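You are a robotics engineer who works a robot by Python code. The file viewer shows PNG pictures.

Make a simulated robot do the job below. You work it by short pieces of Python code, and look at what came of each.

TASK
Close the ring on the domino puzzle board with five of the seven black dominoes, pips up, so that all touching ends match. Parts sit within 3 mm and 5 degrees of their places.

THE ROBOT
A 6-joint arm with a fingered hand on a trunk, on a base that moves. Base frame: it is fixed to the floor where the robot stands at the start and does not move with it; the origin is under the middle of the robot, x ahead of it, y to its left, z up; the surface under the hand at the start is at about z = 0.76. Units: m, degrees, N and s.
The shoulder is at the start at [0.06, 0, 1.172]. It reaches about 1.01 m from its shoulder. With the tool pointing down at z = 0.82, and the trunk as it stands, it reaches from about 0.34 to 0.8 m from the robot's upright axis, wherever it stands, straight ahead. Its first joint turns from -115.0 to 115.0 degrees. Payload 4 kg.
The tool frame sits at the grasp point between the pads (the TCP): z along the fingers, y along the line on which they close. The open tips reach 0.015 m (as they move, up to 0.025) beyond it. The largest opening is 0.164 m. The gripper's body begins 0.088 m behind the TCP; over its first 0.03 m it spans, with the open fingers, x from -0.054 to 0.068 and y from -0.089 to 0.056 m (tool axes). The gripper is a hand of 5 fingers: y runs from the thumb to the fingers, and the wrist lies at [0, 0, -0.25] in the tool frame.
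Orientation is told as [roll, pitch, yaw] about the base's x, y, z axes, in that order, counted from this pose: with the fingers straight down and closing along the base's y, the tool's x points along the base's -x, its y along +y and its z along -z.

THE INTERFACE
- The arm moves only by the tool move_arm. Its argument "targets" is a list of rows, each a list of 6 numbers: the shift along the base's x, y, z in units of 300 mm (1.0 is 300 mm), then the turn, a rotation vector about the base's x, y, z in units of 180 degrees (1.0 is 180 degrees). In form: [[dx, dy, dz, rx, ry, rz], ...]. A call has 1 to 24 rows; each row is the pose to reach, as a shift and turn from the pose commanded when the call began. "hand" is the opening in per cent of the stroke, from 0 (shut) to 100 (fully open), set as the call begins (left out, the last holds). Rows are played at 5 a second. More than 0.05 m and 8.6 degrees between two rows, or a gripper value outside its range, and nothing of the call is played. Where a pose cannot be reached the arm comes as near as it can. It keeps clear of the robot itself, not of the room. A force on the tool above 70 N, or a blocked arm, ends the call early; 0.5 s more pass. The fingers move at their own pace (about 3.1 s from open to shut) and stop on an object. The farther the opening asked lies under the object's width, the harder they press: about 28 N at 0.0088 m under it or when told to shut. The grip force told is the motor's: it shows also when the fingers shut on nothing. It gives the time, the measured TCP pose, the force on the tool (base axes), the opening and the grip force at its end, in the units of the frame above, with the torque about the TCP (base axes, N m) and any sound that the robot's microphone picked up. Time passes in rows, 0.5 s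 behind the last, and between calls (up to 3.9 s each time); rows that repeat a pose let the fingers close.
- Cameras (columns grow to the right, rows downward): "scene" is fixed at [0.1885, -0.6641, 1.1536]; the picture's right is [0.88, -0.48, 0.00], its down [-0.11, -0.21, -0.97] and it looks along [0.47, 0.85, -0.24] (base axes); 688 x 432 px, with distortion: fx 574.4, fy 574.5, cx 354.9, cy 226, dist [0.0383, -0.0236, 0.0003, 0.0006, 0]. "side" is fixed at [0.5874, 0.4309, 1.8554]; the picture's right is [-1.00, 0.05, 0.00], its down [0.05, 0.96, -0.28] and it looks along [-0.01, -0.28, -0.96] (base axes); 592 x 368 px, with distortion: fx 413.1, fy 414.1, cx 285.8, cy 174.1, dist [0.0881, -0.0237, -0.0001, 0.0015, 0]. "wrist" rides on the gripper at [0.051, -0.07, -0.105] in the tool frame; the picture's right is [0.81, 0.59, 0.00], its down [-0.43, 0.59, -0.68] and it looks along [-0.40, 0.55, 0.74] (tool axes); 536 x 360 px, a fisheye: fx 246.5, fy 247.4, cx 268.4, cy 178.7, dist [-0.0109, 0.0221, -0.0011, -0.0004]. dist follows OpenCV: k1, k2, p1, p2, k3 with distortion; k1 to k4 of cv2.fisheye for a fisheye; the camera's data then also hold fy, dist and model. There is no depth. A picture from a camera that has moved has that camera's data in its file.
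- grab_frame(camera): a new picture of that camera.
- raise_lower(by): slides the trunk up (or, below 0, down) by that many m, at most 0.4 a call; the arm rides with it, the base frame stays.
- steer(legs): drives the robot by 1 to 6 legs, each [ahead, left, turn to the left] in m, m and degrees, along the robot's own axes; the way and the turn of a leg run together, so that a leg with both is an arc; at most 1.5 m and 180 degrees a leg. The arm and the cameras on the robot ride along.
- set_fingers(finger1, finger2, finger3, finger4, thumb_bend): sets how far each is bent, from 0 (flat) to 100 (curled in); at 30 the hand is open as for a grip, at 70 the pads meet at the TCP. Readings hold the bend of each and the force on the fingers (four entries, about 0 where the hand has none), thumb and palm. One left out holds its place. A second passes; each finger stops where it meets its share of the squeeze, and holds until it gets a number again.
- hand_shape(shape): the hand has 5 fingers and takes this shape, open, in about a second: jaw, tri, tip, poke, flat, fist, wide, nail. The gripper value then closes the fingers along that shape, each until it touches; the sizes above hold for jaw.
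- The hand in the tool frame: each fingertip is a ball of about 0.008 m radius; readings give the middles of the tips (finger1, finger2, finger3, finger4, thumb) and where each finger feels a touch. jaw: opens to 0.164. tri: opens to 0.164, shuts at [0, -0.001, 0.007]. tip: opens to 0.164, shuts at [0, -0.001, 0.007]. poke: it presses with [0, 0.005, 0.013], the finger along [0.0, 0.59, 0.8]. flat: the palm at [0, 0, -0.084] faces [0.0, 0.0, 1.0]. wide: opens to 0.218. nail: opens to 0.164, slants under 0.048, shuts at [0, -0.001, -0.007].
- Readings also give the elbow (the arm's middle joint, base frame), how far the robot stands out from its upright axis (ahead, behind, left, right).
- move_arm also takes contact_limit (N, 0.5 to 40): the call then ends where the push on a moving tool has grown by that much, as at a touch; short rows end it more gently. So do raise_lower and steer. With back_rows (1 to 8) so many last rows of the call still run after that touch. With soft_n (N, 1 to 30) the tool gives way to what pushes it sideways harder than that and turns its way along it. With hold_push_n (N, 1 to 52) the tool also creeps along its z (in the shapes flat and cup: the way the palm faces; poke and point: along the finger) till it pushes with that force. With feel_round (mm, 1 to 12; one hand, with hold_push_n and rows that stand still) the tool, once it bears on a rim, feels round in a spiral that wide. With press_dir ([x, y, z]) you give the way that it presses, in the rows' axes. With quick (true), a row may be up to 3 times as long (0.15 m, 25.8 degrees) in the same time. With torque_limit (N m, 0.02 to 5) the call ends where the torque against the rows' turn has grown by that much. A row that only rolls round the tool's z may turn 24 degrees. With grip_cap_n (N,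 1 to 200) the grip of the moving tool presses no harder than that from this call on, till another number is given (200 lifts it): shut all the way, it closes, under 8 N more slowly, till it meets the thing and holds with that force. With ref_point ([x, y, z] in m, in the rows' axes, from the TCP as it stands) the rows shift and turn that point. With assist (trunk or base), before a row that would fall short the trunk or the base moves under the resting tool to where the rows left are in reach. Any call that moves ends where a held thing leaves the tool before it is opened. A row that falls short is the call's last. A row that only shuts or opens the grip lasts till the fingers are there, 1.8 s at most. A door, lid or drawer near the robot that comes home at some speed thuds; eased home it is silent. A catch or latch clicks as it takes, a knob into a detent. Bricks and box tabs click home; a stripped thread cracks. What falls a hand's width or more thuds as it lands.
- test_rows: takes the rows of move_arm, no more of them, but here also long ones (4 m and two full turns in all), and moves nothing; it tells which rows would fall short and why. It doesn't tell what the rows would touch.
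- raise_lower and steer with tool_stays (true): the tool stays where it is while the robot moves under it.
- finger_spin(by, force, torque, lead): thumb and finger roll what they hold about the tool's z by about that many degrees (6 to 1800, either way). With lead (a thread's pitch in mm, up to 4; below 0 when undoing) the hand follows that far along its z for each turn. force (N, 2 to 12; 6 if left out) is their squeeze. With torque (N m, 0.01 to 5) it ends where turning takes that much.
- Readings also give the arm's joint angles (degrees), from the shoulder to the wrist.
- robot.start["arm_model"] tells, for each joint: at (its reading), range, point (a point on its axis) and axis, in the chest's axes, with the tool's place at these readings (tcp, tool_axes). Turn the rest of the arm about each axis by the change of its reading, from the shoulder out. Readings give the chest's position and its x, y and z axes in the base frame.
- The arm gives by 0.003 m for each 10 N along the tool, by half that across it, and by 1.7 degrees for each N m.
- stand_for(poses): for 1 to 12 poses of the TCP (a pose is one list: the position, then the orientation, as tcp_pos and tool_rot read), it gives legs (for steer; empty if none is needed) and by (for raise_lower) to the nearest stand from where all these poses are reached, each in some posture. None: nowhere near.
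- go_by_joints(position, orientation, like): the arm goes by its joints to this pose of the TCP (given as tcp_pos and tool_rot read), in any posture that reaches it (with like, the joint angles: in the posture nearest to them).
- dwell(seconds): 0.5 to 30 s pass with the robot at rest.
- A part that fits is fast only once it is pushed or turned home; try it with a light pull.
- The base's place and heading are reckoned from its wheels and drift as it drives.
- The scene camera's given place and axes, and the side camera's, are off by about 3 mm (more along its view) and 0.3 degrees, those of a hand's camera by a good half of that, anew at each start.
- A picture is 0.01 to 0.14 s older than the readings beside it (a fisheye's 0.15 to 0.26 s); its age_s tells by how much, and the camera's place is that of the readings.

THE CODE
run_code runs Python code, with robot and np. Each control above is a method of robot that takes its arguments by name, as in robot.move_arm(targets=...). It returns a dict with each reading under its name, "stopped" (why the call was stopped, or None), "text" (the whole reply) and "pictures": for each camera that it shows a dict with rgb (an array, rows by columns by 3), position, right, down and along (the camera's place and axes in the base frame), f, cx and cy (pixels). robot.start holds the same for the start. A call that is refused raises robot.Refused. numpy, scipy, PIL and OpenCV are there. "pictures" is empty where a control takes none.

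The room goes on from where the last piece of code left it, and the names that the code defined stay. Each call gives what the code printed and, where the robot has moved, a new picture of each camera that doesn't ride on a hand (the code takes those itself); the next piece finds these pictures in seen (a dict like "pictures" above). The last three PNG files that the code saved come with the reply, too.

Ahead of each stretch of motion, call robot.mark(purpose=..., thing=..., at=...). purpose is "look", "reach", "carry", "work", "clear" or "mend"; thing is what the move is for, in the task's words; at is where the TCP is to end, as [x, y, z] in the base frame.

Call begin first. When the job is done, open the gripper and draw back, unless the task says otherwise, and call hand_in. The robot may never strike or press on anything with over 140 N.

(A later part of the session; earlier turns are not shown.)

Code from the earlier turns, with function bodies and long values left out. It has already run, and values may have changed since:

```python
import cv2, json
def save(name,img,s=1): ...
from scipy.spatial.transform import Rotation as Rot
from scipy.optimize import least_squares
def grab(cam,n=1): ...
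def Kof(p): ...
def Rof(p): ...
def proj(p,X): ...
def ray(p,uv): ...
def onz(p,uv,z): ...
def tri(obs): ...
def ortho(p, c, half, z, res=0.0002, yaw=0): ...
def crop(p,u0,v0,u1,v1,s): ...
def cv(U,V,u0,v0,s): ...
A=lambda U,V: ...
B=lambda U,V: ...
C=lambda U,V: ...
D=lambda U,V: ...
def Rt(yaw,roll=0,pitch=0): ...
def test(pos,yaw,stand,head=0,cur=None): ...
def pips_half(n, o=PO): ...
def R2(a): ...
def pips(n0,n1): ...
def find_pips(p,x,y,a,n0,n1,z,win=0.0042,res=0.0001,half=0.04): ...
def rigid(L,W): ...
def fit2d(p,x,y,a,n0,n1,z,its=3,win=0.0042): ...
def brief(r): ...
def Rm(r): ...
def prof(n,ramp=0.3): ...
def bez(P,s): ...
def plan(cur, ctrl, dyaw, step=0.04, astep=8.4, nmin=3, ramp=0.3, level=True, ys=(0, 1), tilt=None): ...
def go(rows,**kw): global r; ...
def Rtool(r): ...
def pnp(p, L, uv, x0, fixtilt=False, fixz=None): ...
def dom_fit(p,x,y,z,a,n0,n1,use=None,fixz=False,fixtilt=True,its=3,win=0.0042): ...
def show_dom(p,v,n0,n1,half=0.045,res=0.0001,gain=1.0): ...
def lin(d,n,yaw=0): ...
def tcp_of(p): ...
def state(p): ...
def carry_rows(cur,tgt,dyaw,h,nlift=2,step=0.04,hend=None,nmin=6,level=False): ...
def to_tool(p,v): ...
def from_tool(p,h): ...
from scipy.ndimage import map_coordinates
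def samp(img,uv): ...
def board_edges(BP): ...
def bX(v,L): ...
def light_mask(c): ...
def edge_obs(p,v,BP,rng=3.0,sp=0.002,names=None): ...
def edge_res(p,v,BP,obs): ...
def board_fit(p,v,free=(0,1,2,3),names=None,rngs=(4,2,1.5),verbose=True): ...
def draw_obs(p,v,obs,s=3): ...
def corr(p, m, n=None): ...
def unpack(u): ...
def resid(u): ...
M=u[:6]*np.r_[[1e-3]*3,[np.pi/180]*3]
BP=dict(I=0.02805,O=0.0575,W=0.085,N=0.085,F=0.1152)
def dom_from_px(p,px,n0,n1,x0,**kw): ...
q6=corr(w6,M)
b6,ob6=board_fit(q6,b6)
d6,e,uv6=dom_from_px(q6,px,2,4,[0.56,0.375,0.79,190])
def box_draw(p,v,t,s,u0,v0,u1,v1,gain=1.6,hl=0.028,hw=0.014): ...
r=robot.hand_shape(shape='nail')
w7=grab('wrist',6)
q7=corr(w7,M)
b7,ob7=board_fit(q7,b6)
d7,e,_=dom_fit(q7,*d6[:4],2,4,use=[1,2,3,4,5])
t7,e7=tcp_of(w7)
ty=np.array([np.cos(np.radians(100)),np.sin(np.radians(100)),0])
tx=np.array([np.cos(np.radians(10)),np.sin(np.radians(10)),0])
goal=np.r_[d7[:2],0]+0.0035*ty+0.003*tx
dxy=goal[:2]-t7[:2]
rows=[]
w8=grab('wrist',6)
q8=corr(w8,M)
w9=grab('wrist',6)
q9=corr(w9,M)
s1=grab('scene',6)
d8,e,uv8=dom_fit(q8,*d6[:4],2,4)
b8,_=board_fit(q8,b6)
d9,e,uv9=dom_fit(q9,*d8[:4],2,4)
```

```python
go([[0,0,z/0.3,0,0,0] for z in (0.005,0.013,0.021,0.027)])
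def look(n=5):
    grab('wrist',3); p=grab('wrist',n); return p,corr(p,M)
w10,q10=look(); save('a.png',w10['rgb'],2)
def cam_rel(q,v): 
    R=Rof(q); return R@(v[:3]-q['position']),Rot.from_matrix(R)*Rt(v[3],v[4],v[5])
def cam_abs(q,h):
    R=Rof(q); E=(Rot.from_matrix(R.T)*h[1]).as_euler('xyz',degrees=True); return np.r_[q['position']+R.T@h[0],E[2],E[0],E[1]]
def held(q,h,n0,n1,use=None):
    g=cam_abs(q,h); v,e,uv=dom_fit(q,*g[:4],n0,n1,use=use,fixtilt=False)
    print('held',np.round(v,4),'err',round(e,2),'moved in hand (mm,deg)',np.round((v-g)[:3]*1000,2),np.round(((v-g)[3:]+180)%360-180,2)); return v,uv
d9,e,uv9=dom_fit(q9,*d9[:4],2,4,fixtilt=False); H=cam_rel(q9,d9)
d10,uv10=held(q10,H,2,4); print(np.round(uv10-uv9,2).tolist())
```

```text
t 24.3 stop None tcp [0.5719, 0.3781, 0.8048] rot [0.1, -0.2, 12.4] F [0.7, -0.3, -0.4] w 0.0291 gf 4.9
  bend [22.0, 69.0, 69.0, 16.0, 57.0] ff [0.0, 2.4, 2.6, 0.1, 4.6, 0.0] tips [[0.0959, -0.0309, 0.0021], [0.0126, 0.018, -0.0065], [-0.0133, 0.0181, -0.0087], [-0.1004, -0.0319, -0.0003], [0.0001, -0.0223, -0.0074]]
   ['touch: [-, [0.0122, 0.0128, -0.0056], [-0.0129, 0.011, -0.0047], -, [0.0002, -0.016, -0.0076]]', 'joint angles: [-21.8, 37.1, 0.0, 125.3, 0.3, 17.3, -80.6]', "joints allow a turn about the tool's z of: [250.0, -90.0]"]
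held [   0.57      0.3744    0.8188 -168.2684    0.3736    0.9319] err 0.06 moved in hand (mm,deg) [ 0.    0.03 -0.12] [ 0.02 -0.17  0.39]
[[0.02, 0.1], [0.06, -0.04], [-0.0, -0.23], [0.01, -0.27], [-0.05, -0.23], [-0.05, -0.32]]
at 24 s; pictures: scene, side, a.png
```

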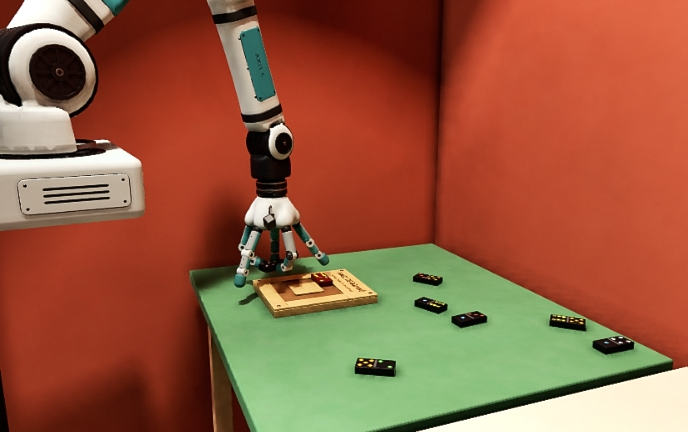

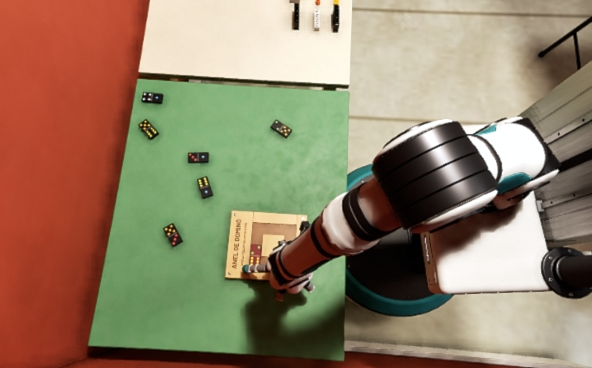

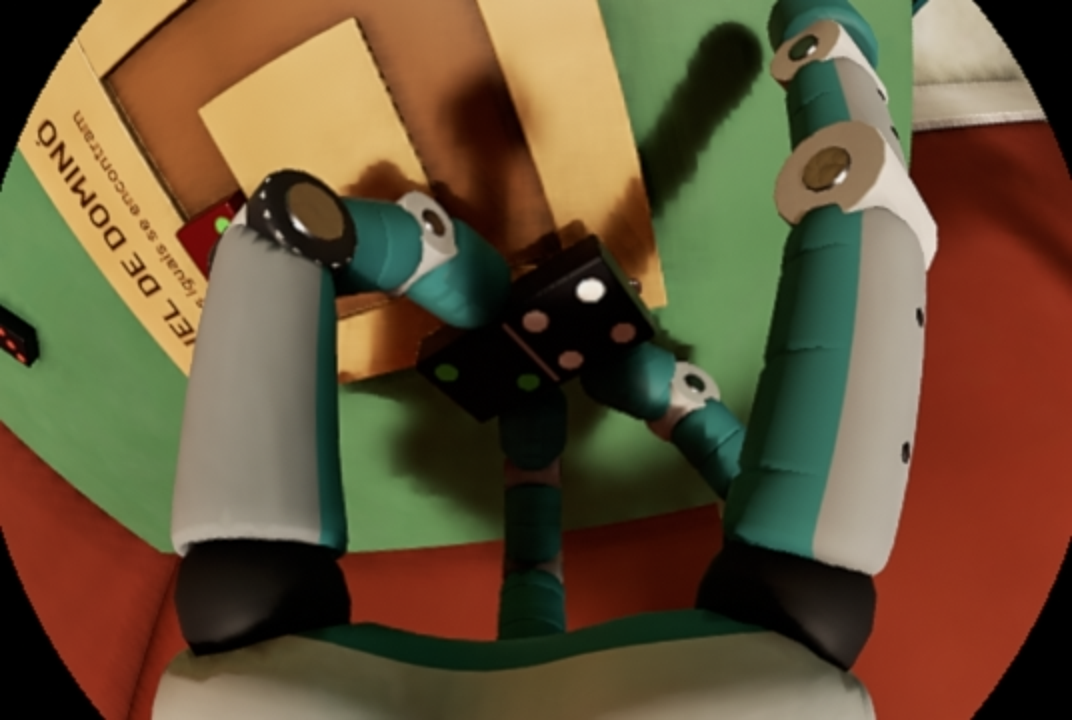

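```python
TD=0.012
SL={'24':(0.0428,-0.0285,-90),'13':(-0.0428,-0.0286,90),'35':(-0.0428,0.0286,90),'14':(0.0,-0.0428,0),'65':(0.0,0.0428,180)}
def wrap(a): return (a+180)%360-180
def slot(b,k): 
    X=bX(b,[SL[k][0],SL[k][1]])[0]; return X,b[3]+SL[k][2]
def shift_for(q,p,b,d,k,h,dyaw=None):
    X,ya=slot(b,k); dy=wrap(ya-d[3]) if dyaw is None else dyaw
    t,_=tcp_of(p); off=d[:3]-t
    return X+[0,0,TD+h]-Rt(dy).apply(off)-t,dy
def in_board(b,d):
    l=Rt(b[3],b[4],b[5]).inv().apply(d[:3]-b[:3]); return np.r_[l*1000,wrap(d[3]-b[3])]
b10,_=board_fit(q10,b8); print(in_board(b10,d10))
sh,dy=shift_for(q10,w10,b10,d10,'24',0.014); print(sh,dy)
cur=state(w10); tgt=cur['tcp_pos']+sh
rows=plan(cur,[cur['tcp_pos']+[0.02,-0.025,0.012],tgt+[-0.01,0.012,0.022],tgt+[0,0,0.008],tgt],dy,level=False,step=0.02,ys=(0,0.93),ramp=0.25)
print(len(rows),robot.test_rows(targets=rows)['text'])
robot.mark(purpose='carry',thing='black domino 2-4',at=[float(x) for x in np.round(tgt-[0,0,0.014],3)])
go(rows,hand=15)
w11,q11=look(); save('a.png',w11['rgb'],2)
H=cam_rel(q10,d10); d11,uv11=held(q11,H,2,4)
b11,ob=board_fit(q11,b10); print(in_board(b11,d11)); save('b.png',draw_obs(q11,b11,ob,2.5))
```

```text
board [ 0.61    0.3102  0.781  -6.05    0.      0.    ] {'If': (15, 0.05), 'In': (24, 0.22), 'Ir': (26, 0.09), 'Of': (28, 0.1), 'On': (27, 0.47), 'Ol': (8, -0.2), 'Or': (17, 0.11), 'Bf': (64, 0.04), 'Bn': (31, 0.08), 'Bl': (3, 0.13)}
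[ -46.59144832   59.64866509   37.81122945 -162.21843563]
[ 0.07467511 -0.09646674 -0.01181123] 72.21843563011134
12 every row is in reach
fingertips at the last pose, as now bent (base frame): [[0.668, 0.185, 0.791], [0.627, 0.271, 0.8], [0.629, 0.297, 0.801], [0.687, 0.379, 0.793], [0.668, 0.28, 0.801]]
t 27.1 stop None tcp [0.6457, 0.2825, 0.7943] rot [0.3, -0.1, 84.4] F [0.2, -0.3, -0.9] w 0.029 gf 5.4
  bend [23.0, 69.0, 69.0, 16.0, 57.0] ff [0.1, 3.0, 3.1, 0.1, 5.7, 0.0] tips [[0.0936, -0.0302, 0.0026], [0.0128, 0.0181, -0.0085], [-0.0133, 0.0181, -0.0087], [-0.1004, -0.0319, -0.0003], [0.0001, -0.0223, -0.0074]]
   ['touch: [-, [0.0124, 0.0108, -0.0054], [-0.0138, 0.0107, -0.0051], -, [-0.0006, -0.0171, -0.0077]]', 'joint angles: [-6.9, 42.5, 0.0, 115.8, 0.7, 21.8, -167.9]', "joints allow a turn about the tool's z of: [340.0, 0.0]"]
held [  0.6488   0.2789   0.8086 -96.1307   0.1127   0.491 ] err 0.24 moved in hand (mm,deg) [ 0.92 -0.63  1.24] [ 0.18  0.02 -0.56]
board [ 0.6101  0.3112  0.7789 -6.3209  0.      0.    ] {'In': (14, 0.09), 'Of': (3, 0.24), 'On': (29, -0.15), 'Ol': (39, -0.04), 'Or': (38, 0.4), 'Bf': (12, 0.18), 'Bn': (38, -0.04), 'Bl': (44, -0.34), 'Br': (47, 0.14)}
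[ 42.03716962 -27.78313485  29.6727558  -89.80978824]
at 27 s; pictures: scene, side, a.png, b.png
```

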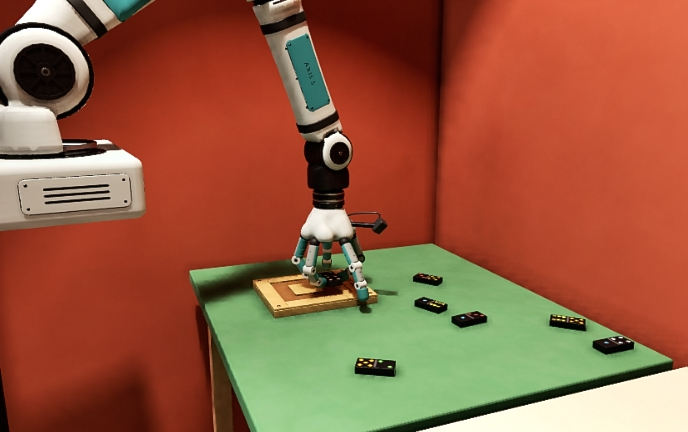

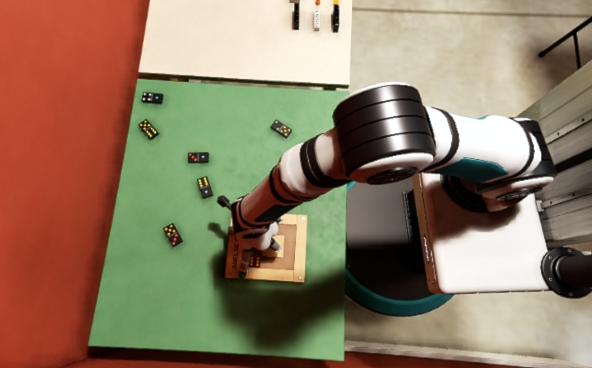

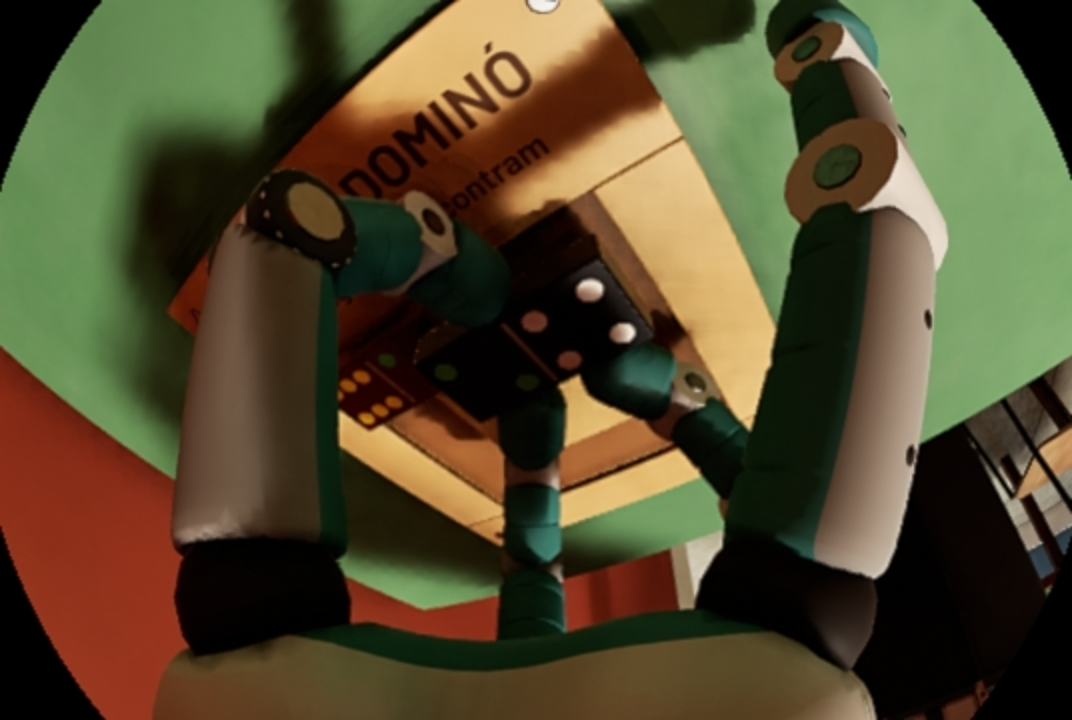

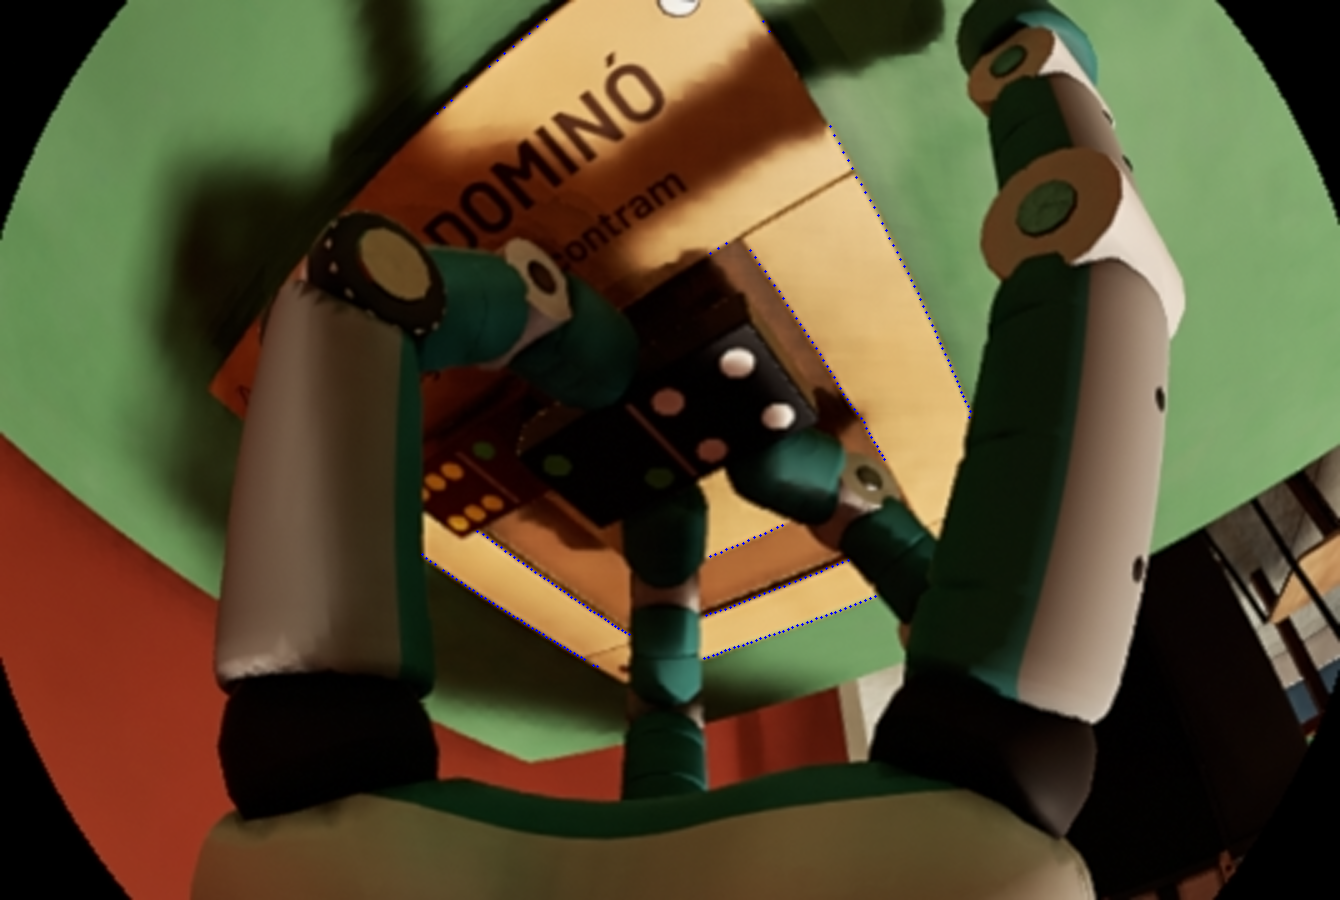

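```python
def find_pips(p,x,y,a,n0,n1,z,win=0.0042,res=0.0001,half=0.04):
    o=ortho(p,[x,y],half,z,res=res,yaw=a); g=o.max(2); n=o.shape[0]; c0=(n-1)/2
    gg=(np.arange(n)-c0)*res; Aa,Bb=np.meshgrid(-gg,-gg,indexing='ij')
    out=[]; th=np.linspace(0,2*np.pi,48,endpoint=False); dirs=np.c_[np.cos(th),np.sin(th)]; rr=np.arange(0.001,0.0056,0.00005)
    pxmm=p['f']/np.linalg.norm(np.array([x,y,z])-p['position'])/1000
    for q in pips(n0,n1):
        c=q.copy()
        for it in range(10):
            m=np.hypot(Aa-c[0],Bb-c[1])<win
            v=g[m]; lo=np.percentile(v,10); hi=np.percentile(v,97); wt=np.clip((v-lo)/(hi-lo+1e-6)-0.3,0,0.4)
            c=np.array([(Aa[m]*wt).sum(),(Bb[m]*wt).sum()])/(wt.sum()+1e-9)
        if pxmm>1.1:
            for it in range(2):
                P=c+dirs[:,None]*rr[None,:,None]; pr=map_coordinates(g,[c0-P[...,0]/res,c0-P[...,1]/res],order=1,mode='nearest')
                d=-np.gradient(cv2.GaussianBlur(pr,(0,0),sigmaX=3,sigmaY=0.3),axis=1); E=[]
                for i in range(48):
                    j=24+np.argmax(d[i,24:62]); wv=np.clip(d[i,j-20:j+21]-0.5*d[i,j],0,None)
                    if wv.sum()>0: E.append(c+dirs[i]*(wv*rr[j-20:j+21]).sum()/wv.sum())
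                if len(E)<10: break
                E=np.array(E)*1000; s=least_squares(lambda u:np.hypot(*(E-u[:2]).T)-u[2],np.r_[c*1000,3.1],loss='cauchy',f_scale=0.1); c=s.x[:2]/1000
        out.append(c)
    return np.array(out)@R2(a).T+[x,y],o
d9,e,uv9=dom_fit(q9,*d9[:4],2,4,fixtilt=False); print(d9,e); H=cam_rel(q9,d9)
d10,uv10=held(q10,H,2,4); d11,uv11=held(q11,H,2,4); print(np.round(uv11-uv10,2).tolist())
def light_mask(c):
    R,G,B=c[...,0],c[...,1],c[...,2]
    return (R>G)&(G>B*1.15)&(R>110)&(G>0.62*R)
for fr in ((0,1,2,3),range(6)):
    b,ob=board_fit(q11,b11,free=fr); print(in_board(b,d11))
for q,bb,dd in ((q8,b8,d8),(q7,b7,d7),(q6,b6,d6)):
    b,ob=board_fit(q,bb,free=range(6),verbose=False); d,e,_=dom_fit(q,*dd[:4],2,4,use=None if q is q8 else [1,2,3,4,5]); print(np.round(b,4),in_board(b,d),e)
b11,ob=board_fit(q11,b11,free=range(6),verbose=False)
def show_board(q,b,c=(0,0),half=0.07,res=0.00014,gain=1.7,dom=None):
    n=int(round(2*half/res)); g=(np.arange(n)-(n-1)/2)*res; V,U=np.meshgrid(g,g,indexing='ij')
    uv=proj(q,bX(b,np.c_[c[0]-V.ravel(),c[1]-U.ravel()])).astype(np.float32)
    o=np.clip(cv2.remap(q['rgb'].astype(np.float32),uv[:,0].reshape(n,n),uv[:,1].reshape(n,n),cv2.INTER_CUBIC),0,255)
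    o=(255*(o/255)**(1/gain)).astype(np.uint8).copy(); P=lambda a,bb:(int(round((n-1)/2-(bb-c[1])/res)),int(round((n-1)/2-(a-c[0])/res)))
    for k in 'IO': cv2.rectangle(o,P(BP[k],BP[k]),P(-BP[k],-BP[k]),(0,255,255),1)
    return o
save('a.png',show_board(q11,b11,c=(0.02,-0.01)))
save('b.png',show_dom(q11,d11,2,4,gain=2))
```

```text
[  0.57024653   0.37598501   0.79325246 191.65259968   0.91295147   0.97087949] 0.049188270531889296
held [   0.57      0.3744    0.8189 -168.1954    0.5852    0.7518] err 0.05 moved in hand (mm,deg) [-0.02 -0.03 -0.04] [ 0.1  -0.11  0.3 ]
held [  0.6482   0.2796   0.8076 -96.4168   0.2424   0.809 ] err 0.07 moved in hand (mm,deg) [0.28 0.02 0.17] [-0.09 -0.17  0.23]
[[-0.51, -0.13], [-0.49, 0.11], [-0.56, 0.1], [-0.43, 0.08], [-0.26, 0.12], [-0.28, 0.04]]
board [ 0.6101  0.3112  0.7789 -6.3549  0.      0.    ] {'In': (14, 0.09), 'Of': (3, 0.27), 'On': (29, -0.15), 'Ol': (42, -0.08), 'Or': (38, 0.41), 'Bf': (12, 0.16), 'Bn': (38, -0.05), 'Bl': (54, -0.3), 'Br': (47, 0.13)}
[ 41.32319893 -27.18613977  28.67682024 -90.06189444]
board [ 0.61    0.3111  0.7786 -6.243   0.4216  0.1005] {'In': (14, -0.13), 'Of': (3, -0.21), 'On': (29, -0.06), 'Ol': (42, -0.12), 'Or': (38, 0.13), 'Bf': (16, -0.04), 'Bn': (38, 0.02), 'Bl': (55, -0.07), 'Br': (46, 0.12)}
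[ 41.3505956  -26.94661795  29.22921002 -90.17380739]
[ 0.6095  0.3117  0.7805 -6.1141 -0.0561 -0.1074] [ -46.26782646   58.97338613   12.33966714 -163.76125632] 0.09394384824306821
[ 0.6092  0.3118  0.7812 -6.2666 -0.15   -0.0678] [ -46.25382558   59.0769193    11.96334999 -163.77470731] 0.10697087800615133
[ 0.6094  0.3121  0.7784 -6.0558  0.0812 -0.0474] [ -46.11202553   59.39478522   11.30773142 -163.9184476 ] 0.07052090008785242
at 27 s; pictures: a.png, b.png
```

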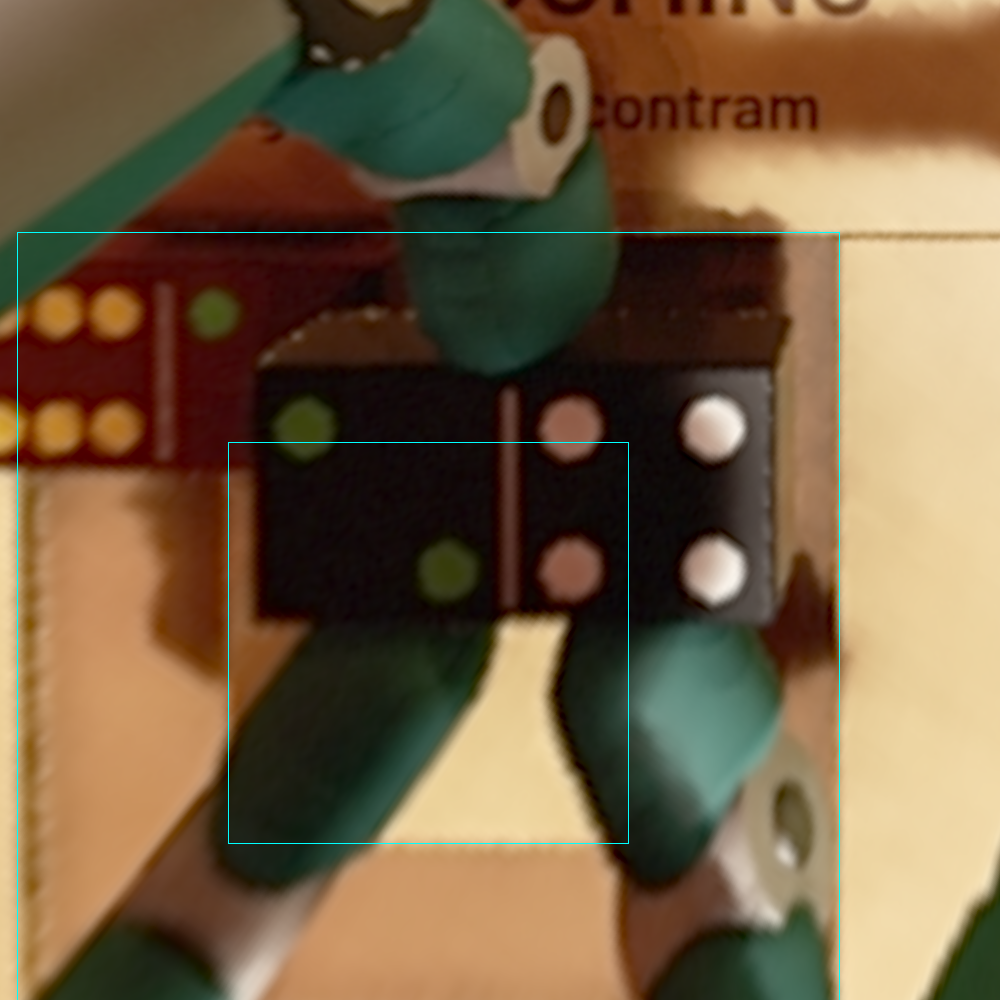

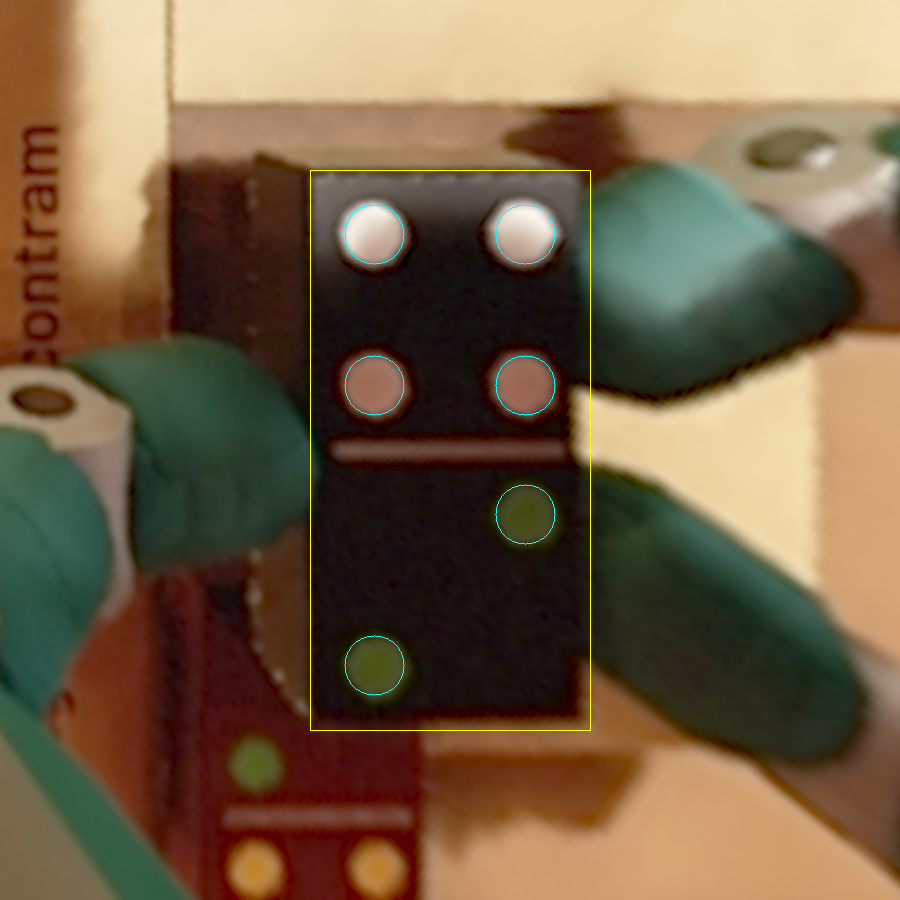

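```python
TD=0.0123
SL['24']=(0.0426,-0.0287,-90)
def descend_rows(sh,dy,zs):
    # sideways part done in the first rows, then straight down
    n=len(zs); rows=[]
    for k,f in enumerate(zs):
        s=min(1,(k+1)/2); rows.append([sh[0]*s/0.3,sh[1]*s/0.3,sh[2]*f/0.3,0,0,dy*s/180])
    return rows
sh,dy=shift_for(q11,w11,b11,d11,'24',0.002); print(sh,dy)
go(descend_rows(sh,0,[0.15,0.4,0.7,0.9,1.0]),contact_limit=7)
w12,q12=look(); save('b.png',w12['rgb'],2)
H=cam_rel(q11,d11); d12,uv12=held(q12,H,2,4)
for fr in ((0,1,2,3),range(6)):
    b12,ob=board_fit(q12,b11,free=fr); print(in_board(b12,d12))
save('a.png',show_board(q12,b12,c=(0.03,-0.02),half=0.055,res=0.00011)); print(tcp_of(w11),tcp_of(w12))
```

```text
[ 0.00101251 -0.00166666 -0.01494347] 0.17380738504971305
t 28.9 stop stopped in row 5: the force on the tool changed by as much as was asked; the commanded pose now lies on the row's line, as far along as the tool got tcp [0.6473, 0.2784, 0.7816] rot [0.1, -0.8, 84.8] F [-0.2, 0.2, 2.2] w 0.0287 gf 4.8
  bend [24.0, 69.0, 69.0, 15.0, 57.0] ff [0.0, 2.8, 2.7, 1.8, 5.2, 0.0] tips [[0.0932, -0.0304, 0.0039], [0.0128, 0.0181, -0.0085], [-0.0127, 0.0173, -0.0079], [-0.1005, -0.0327, -0.0019], [-0.0003, -0.0234, -0.0061]]
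   ['touch: [-, [0.0135, 0.0117, -0.0042], [-0.0128, 0.0105, -0.0041], [-0.101, -0.0333, 0.0057], [-0.0002, -0.0167, -0.007]]', 'joint angles: [-6.2, 44.1, 0.0, 115.4, 2.5, 20.3, -170.6]', "joints allow a turn about the tool's z of: [340.0, 0.0]", "stopped in row 5: the force on the tool changed by as much as was asked; the commanded pose now lies on the row's line, as far along as the tool got"]
held [  0.65     0.2771   0.7965 -95.9767  -1.2258   1.1108] err 0.08 moved in hand (mm,deg) [ 0.53  0.05 -0.39] [ 0.05 -1.73 -0.23]
board [ 0.6098  0.311   0.7801 -6.0848  0.4216  0.1005] {'In': (17, -0.29), 'Il': (2, -0.39), 'Ir': (13, 0.76), 'Of': (1, -0.77), 'On': (33, 0.02), 'Ol': (42, -0.25), 'Or': (23, 0.01), 'Bf': (14, -0.23), 'Bn': (42, -0.12), 'Bl': (46, 0.07), 'Br': (40, 0.16)}
[ 43.59780229 -29.29825306  16.74254888 -89.89192957]
board [ 0.61    0.3111  0.7803 -6.3021  0.0229  0.1232] {'In': (17, -0.17), 'Il': (3, -0.24), 'Ir': (14, 0.2), 'Of': (1, -0.29), 'On': (32, -0.11), 'Ol': (43, -0.22), 'Or': (23, 0.3), 'Bf': (14, -0.03), 'Bn': (42, -0.06), 'Bl': (47, -0.09), 'Br': (39, 0.17)}
[ 43.48490056 -29.41882495  16.35008635 -89.67459502]
(array([0.64579876, 0.28328126, 0.79356826]), array([ 0.24487896, -0.08498743, 84.31610349])) (array([0.64716991, 0.28083157, 0.78292618]), array([-0.02136152, -0.60982896, 84.70730926]))
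at 29 s; pictures: scene, side, b.png, a.png
```

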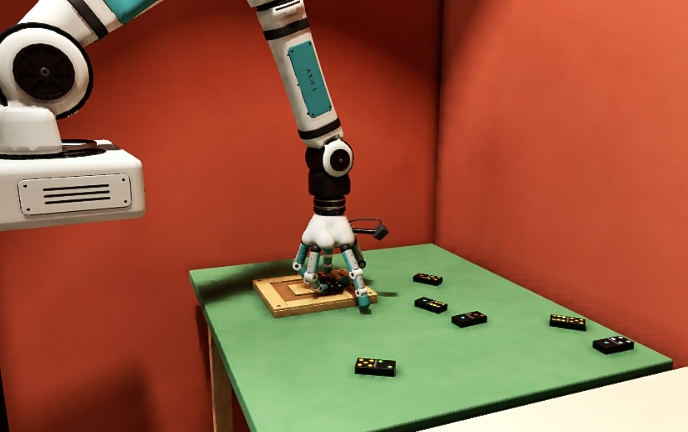

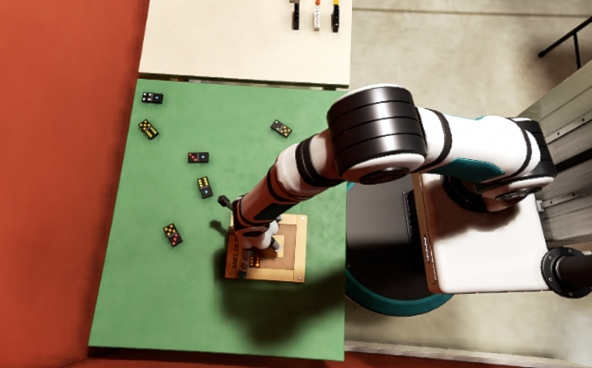

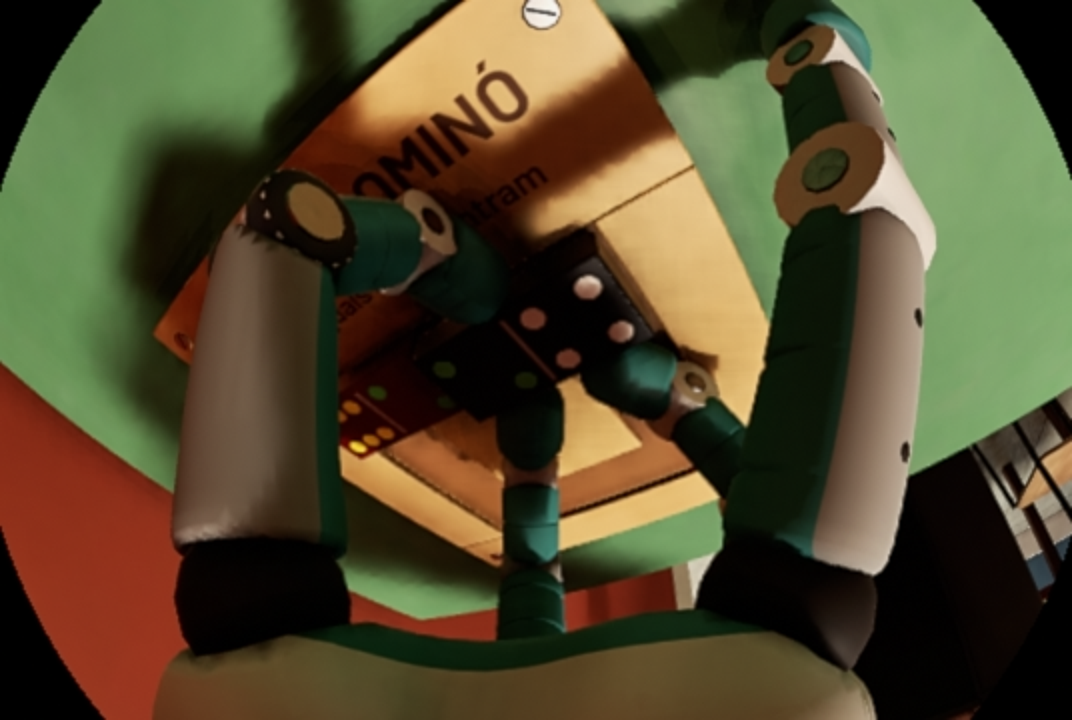

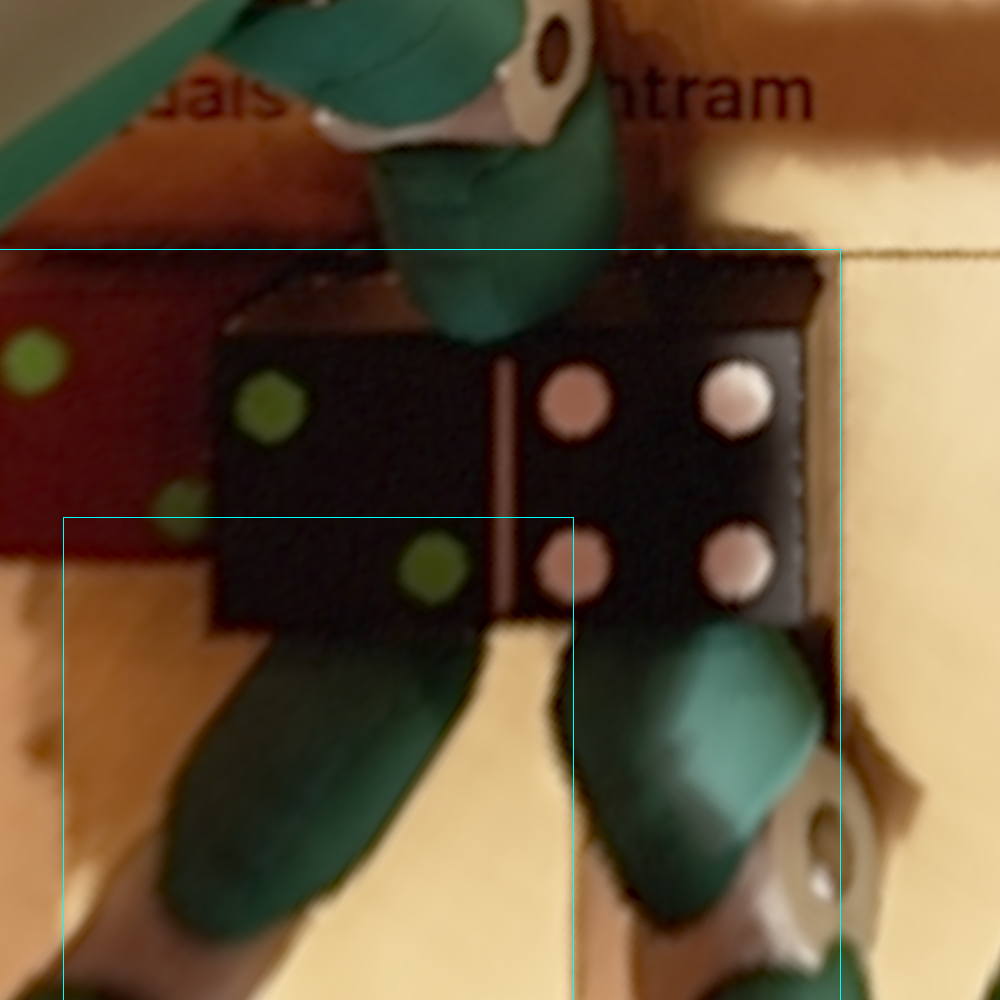

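```python
r=robot.set_fingers(finger1=0,finger4=0); brief(r); print(r['shape'])
w13,q13=look(); save('b.png',w13['rgb'],2)
H=cam_rel(q12,d12); d13,uv13=held(q13,H,2,4)
b13,ob=board_fit(q13,b12,free=range(6)); print(in_board(b13,d13))
save('a.png',show_board(q13,b13,c=(0.03,-0.02),half=0.055,res=0.00011)); print(tcp_of(w13))
```

```text
t 30.2 stop None tcp [0.6461, 0.279, 0.7801] rot [0.3, -0.1, 84.8] F [-0.1, -0.5, 0.3] w 0.0848 gf 4.9
  bend [18.0, 69.0, 69.0, 9.0, 57.0] ff [0.0, 2.7, 2.6, 0.0, 5.0, 0.0] tips [[0.0997, -0.0319, -0.0005], [0.0128, 0.0181, -0.0085], [-0.0127, 0.0173, -0.0079], [-0.1082, -0.0358, -0.0076], [-0.0003, -0.0234, -0.0061]]
   ['mean force: [0.0, -0.02, 0.67]', 'touch: [-, [0.0127, 0.011, -0.0044], [-0.0128, 0.011, -0.0061], -, [-0.0005, -0.0165, -0.0068]]', 'joint angles: [-6.6, 44.4, 0.0, 115.0, 0.7, 20.9, -168.7]']
fingers
held [  0.65     0.278    0.7947 -96.09    -1.4958   0.6987] err 0.07 moved in hand (mm,deg) [-0.07 -0.02 -0.09] [-0.09  0.07  0.15]
board [ 0.6106  0.312   0.779  -6.2713  0.2648  0.0933] {'In': (17, -0.18), 'Il': (2, -0.24), 'Ir': (12, 0.24), 'Of': (2, -0.09), 'On': (32, -0.1), 'Ol': (43, -0.21), 'Or': (24, 0.22), 'Bf': (14, -0.05), 'Bn': (41, -0.06), 'Bl': (49, -0.1), 'Br': (43, 0.12)}
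[ 42.81416652 -29.35853467  15.83240181 -89.81866312]
(array([0.64707015, 0.28170462, 0.78114559]), array([ 0.32425121, -0.05110844, 84.69100634]))
at 30 s; pictures: scene, side, b.png, a.png
```

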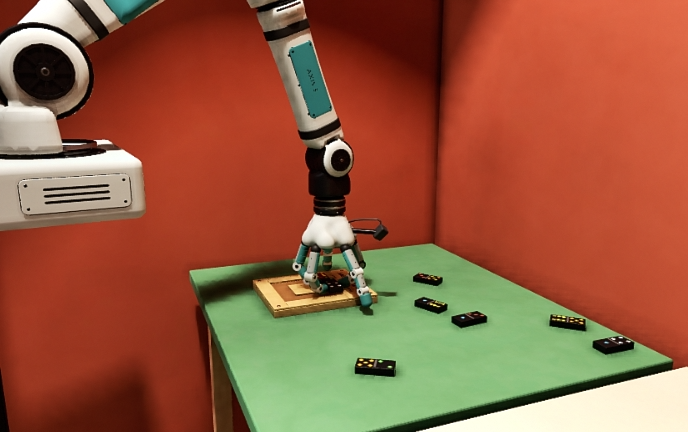

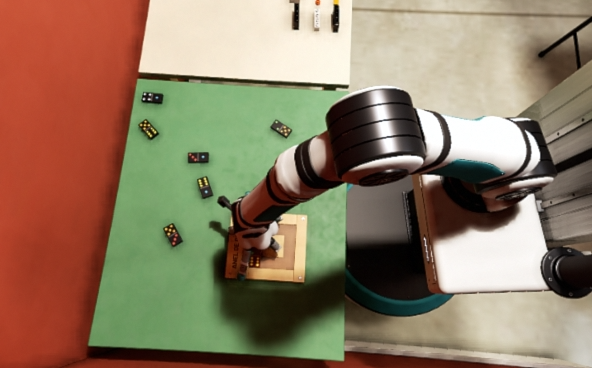

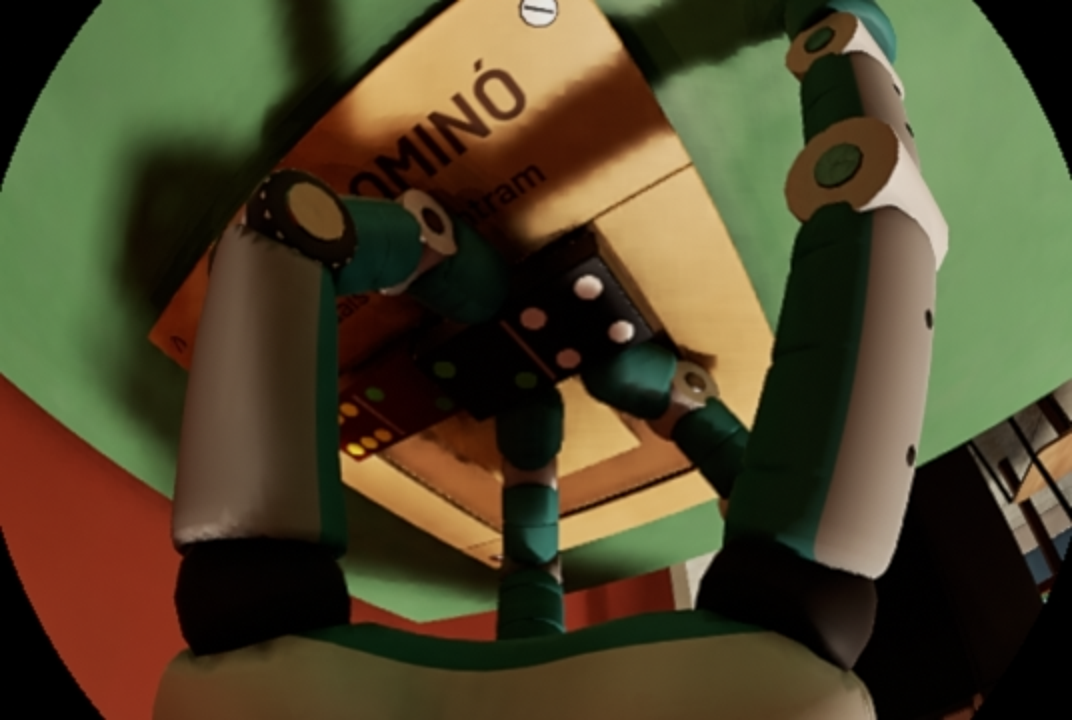

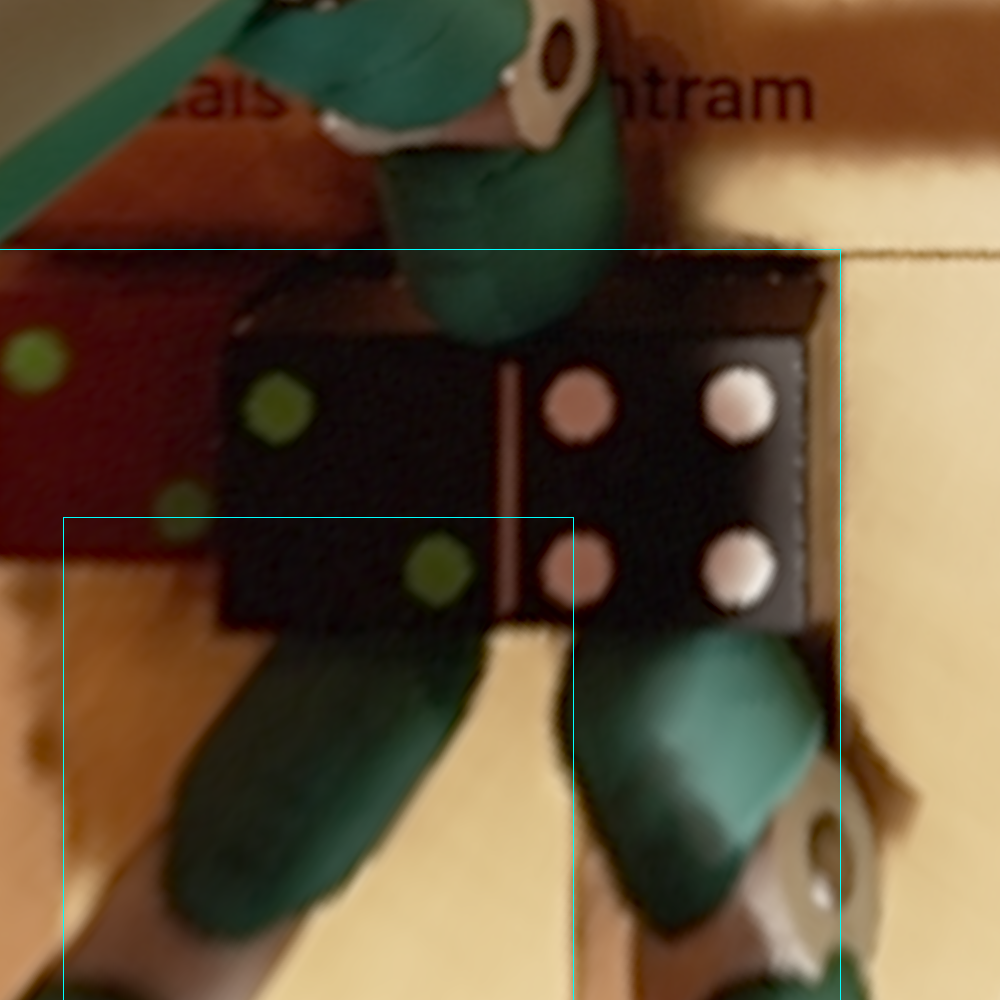

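```python
SL['24']=(0.0426,-0.0285,-90)
def bottom(d): return bX(d,[0,0,-TD])[0]
def shift_for(q,p,b,d,k,h,dyaw=None):
    X,ya=slot(b,k); dy=wrap(ya-d[3]) if dyaw is None else dyaw
    t,_=tcp_of(p); off=bottom(d)-t
    return X+[0,0,h]-Rt(dy).apply(off)-t,dy
def rep(b,d): 
    l=Rt(b[3],b[4],b[5]).inv().apply(bottom(d)-b[:3]); print('bottom centre in board (mm)',np.round(l*1000,2),'yaw',round(wrap(d[3]-b[3]),2),'tilt',np.round(d[4:],1))
sh,dy=shift_for(q13,w13,b13,d13,'24',0.0); print(sh,dy)
rows=[[sh[0]/0.3,sh[1]/0.3,z/0.3,0,0,0] for z in (-0.0008,-0.0016,-0.0024,-0.0032,-0.004,-0.0048)]
go(rows,contact_limit=2)
w14,q14=look(); save('b.png',w14['rgb'],2)
H=cam_rel(q13,d13); d14,uv14=held(q14,H,2,4)
b14,ob=board_fit(q14,b13,free=range(6)); rep(b14,d14)
save('a.png',show_board(q14,b14,c=(0.03,-0.02),half=0.055,res=0.00011)); print(tcp_of(w14))
```

```text
[ 0.00017765  0.00077733 -0.003533  ] -0.18133688226745903
t 31.6 stop stopped in row 5: the force on the tool changed by as much as was asked; the commanded pose now lies on the row's line, as far along as the tool got tcp [0.6474, 0.2815, 0.7792] rot [0.3, -0.1, 84.8] F [-0.7, -0.2, 0.2] w 0.0943 gf 5.7
  bend [10.0, 69.0, 69.0, 8.0, 57.0] ff [0.0, 2.6, 2.5, 0.0, 5.2, 0.0] tips [[0.1095, -0.0353, -0.0092], [0.0128, 0.0181, -0.0085], [-0.0127, 0.0173, -0.0079], [-0.1089, -0.0368, -0.0063], [-0.0003, -0.0234, -0.0061]]
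   ['touch: [-, [0.0129, 0.0109, -0.0045], [-0.0133, 0.0115, -0.0062], -, [-0.0005, -0.0164, -0.0076]]', 'joint angles: [-6.7, 44.7, 0.0, 114.7, 0.7, 20.8, -168.6]', "joints allow a turn about the tool's z of: [340.0, 0.0]", "stopped in row 5: the force on the tool changed by as much as was asked; the commanded pose now lies on the row's line, as far along as the tool got"]
held [  0.6501   0.278    0.7931 -96.0567  -1.293    0.6402] err 0.05 moved in hand (mm,deg) [-0.   -0.03  0.07] [ 0.05  0.19 -0.14]
board [ 0.6101  0.3111  0.7796 -6.3168  0.3115  0.0992] {'In': (18, -0.15), 'Ir': (14, 0.29), 'Of': (3, 0.11), 'On': (33, -0.11), 'Ol': (43, -0.21), 'Or': (23, 0.29), 'Bf': (14, -0.04), 'Bn': (42, -0.07), 'Bl': (49, -0.1), 'Br': (53, 0.09)}
bottom centre in board (mm) [ 43.16 -28.38   1.4 ] yaw -89.74 tilt [-1.3  0.6]
(array([0.64721164, 0.28167238, 0.77949602]), array([ 0.3142851 , -0.13263026, 84.67569194]))
at 32 s; pictures: scene, side, b.png, a.png
```

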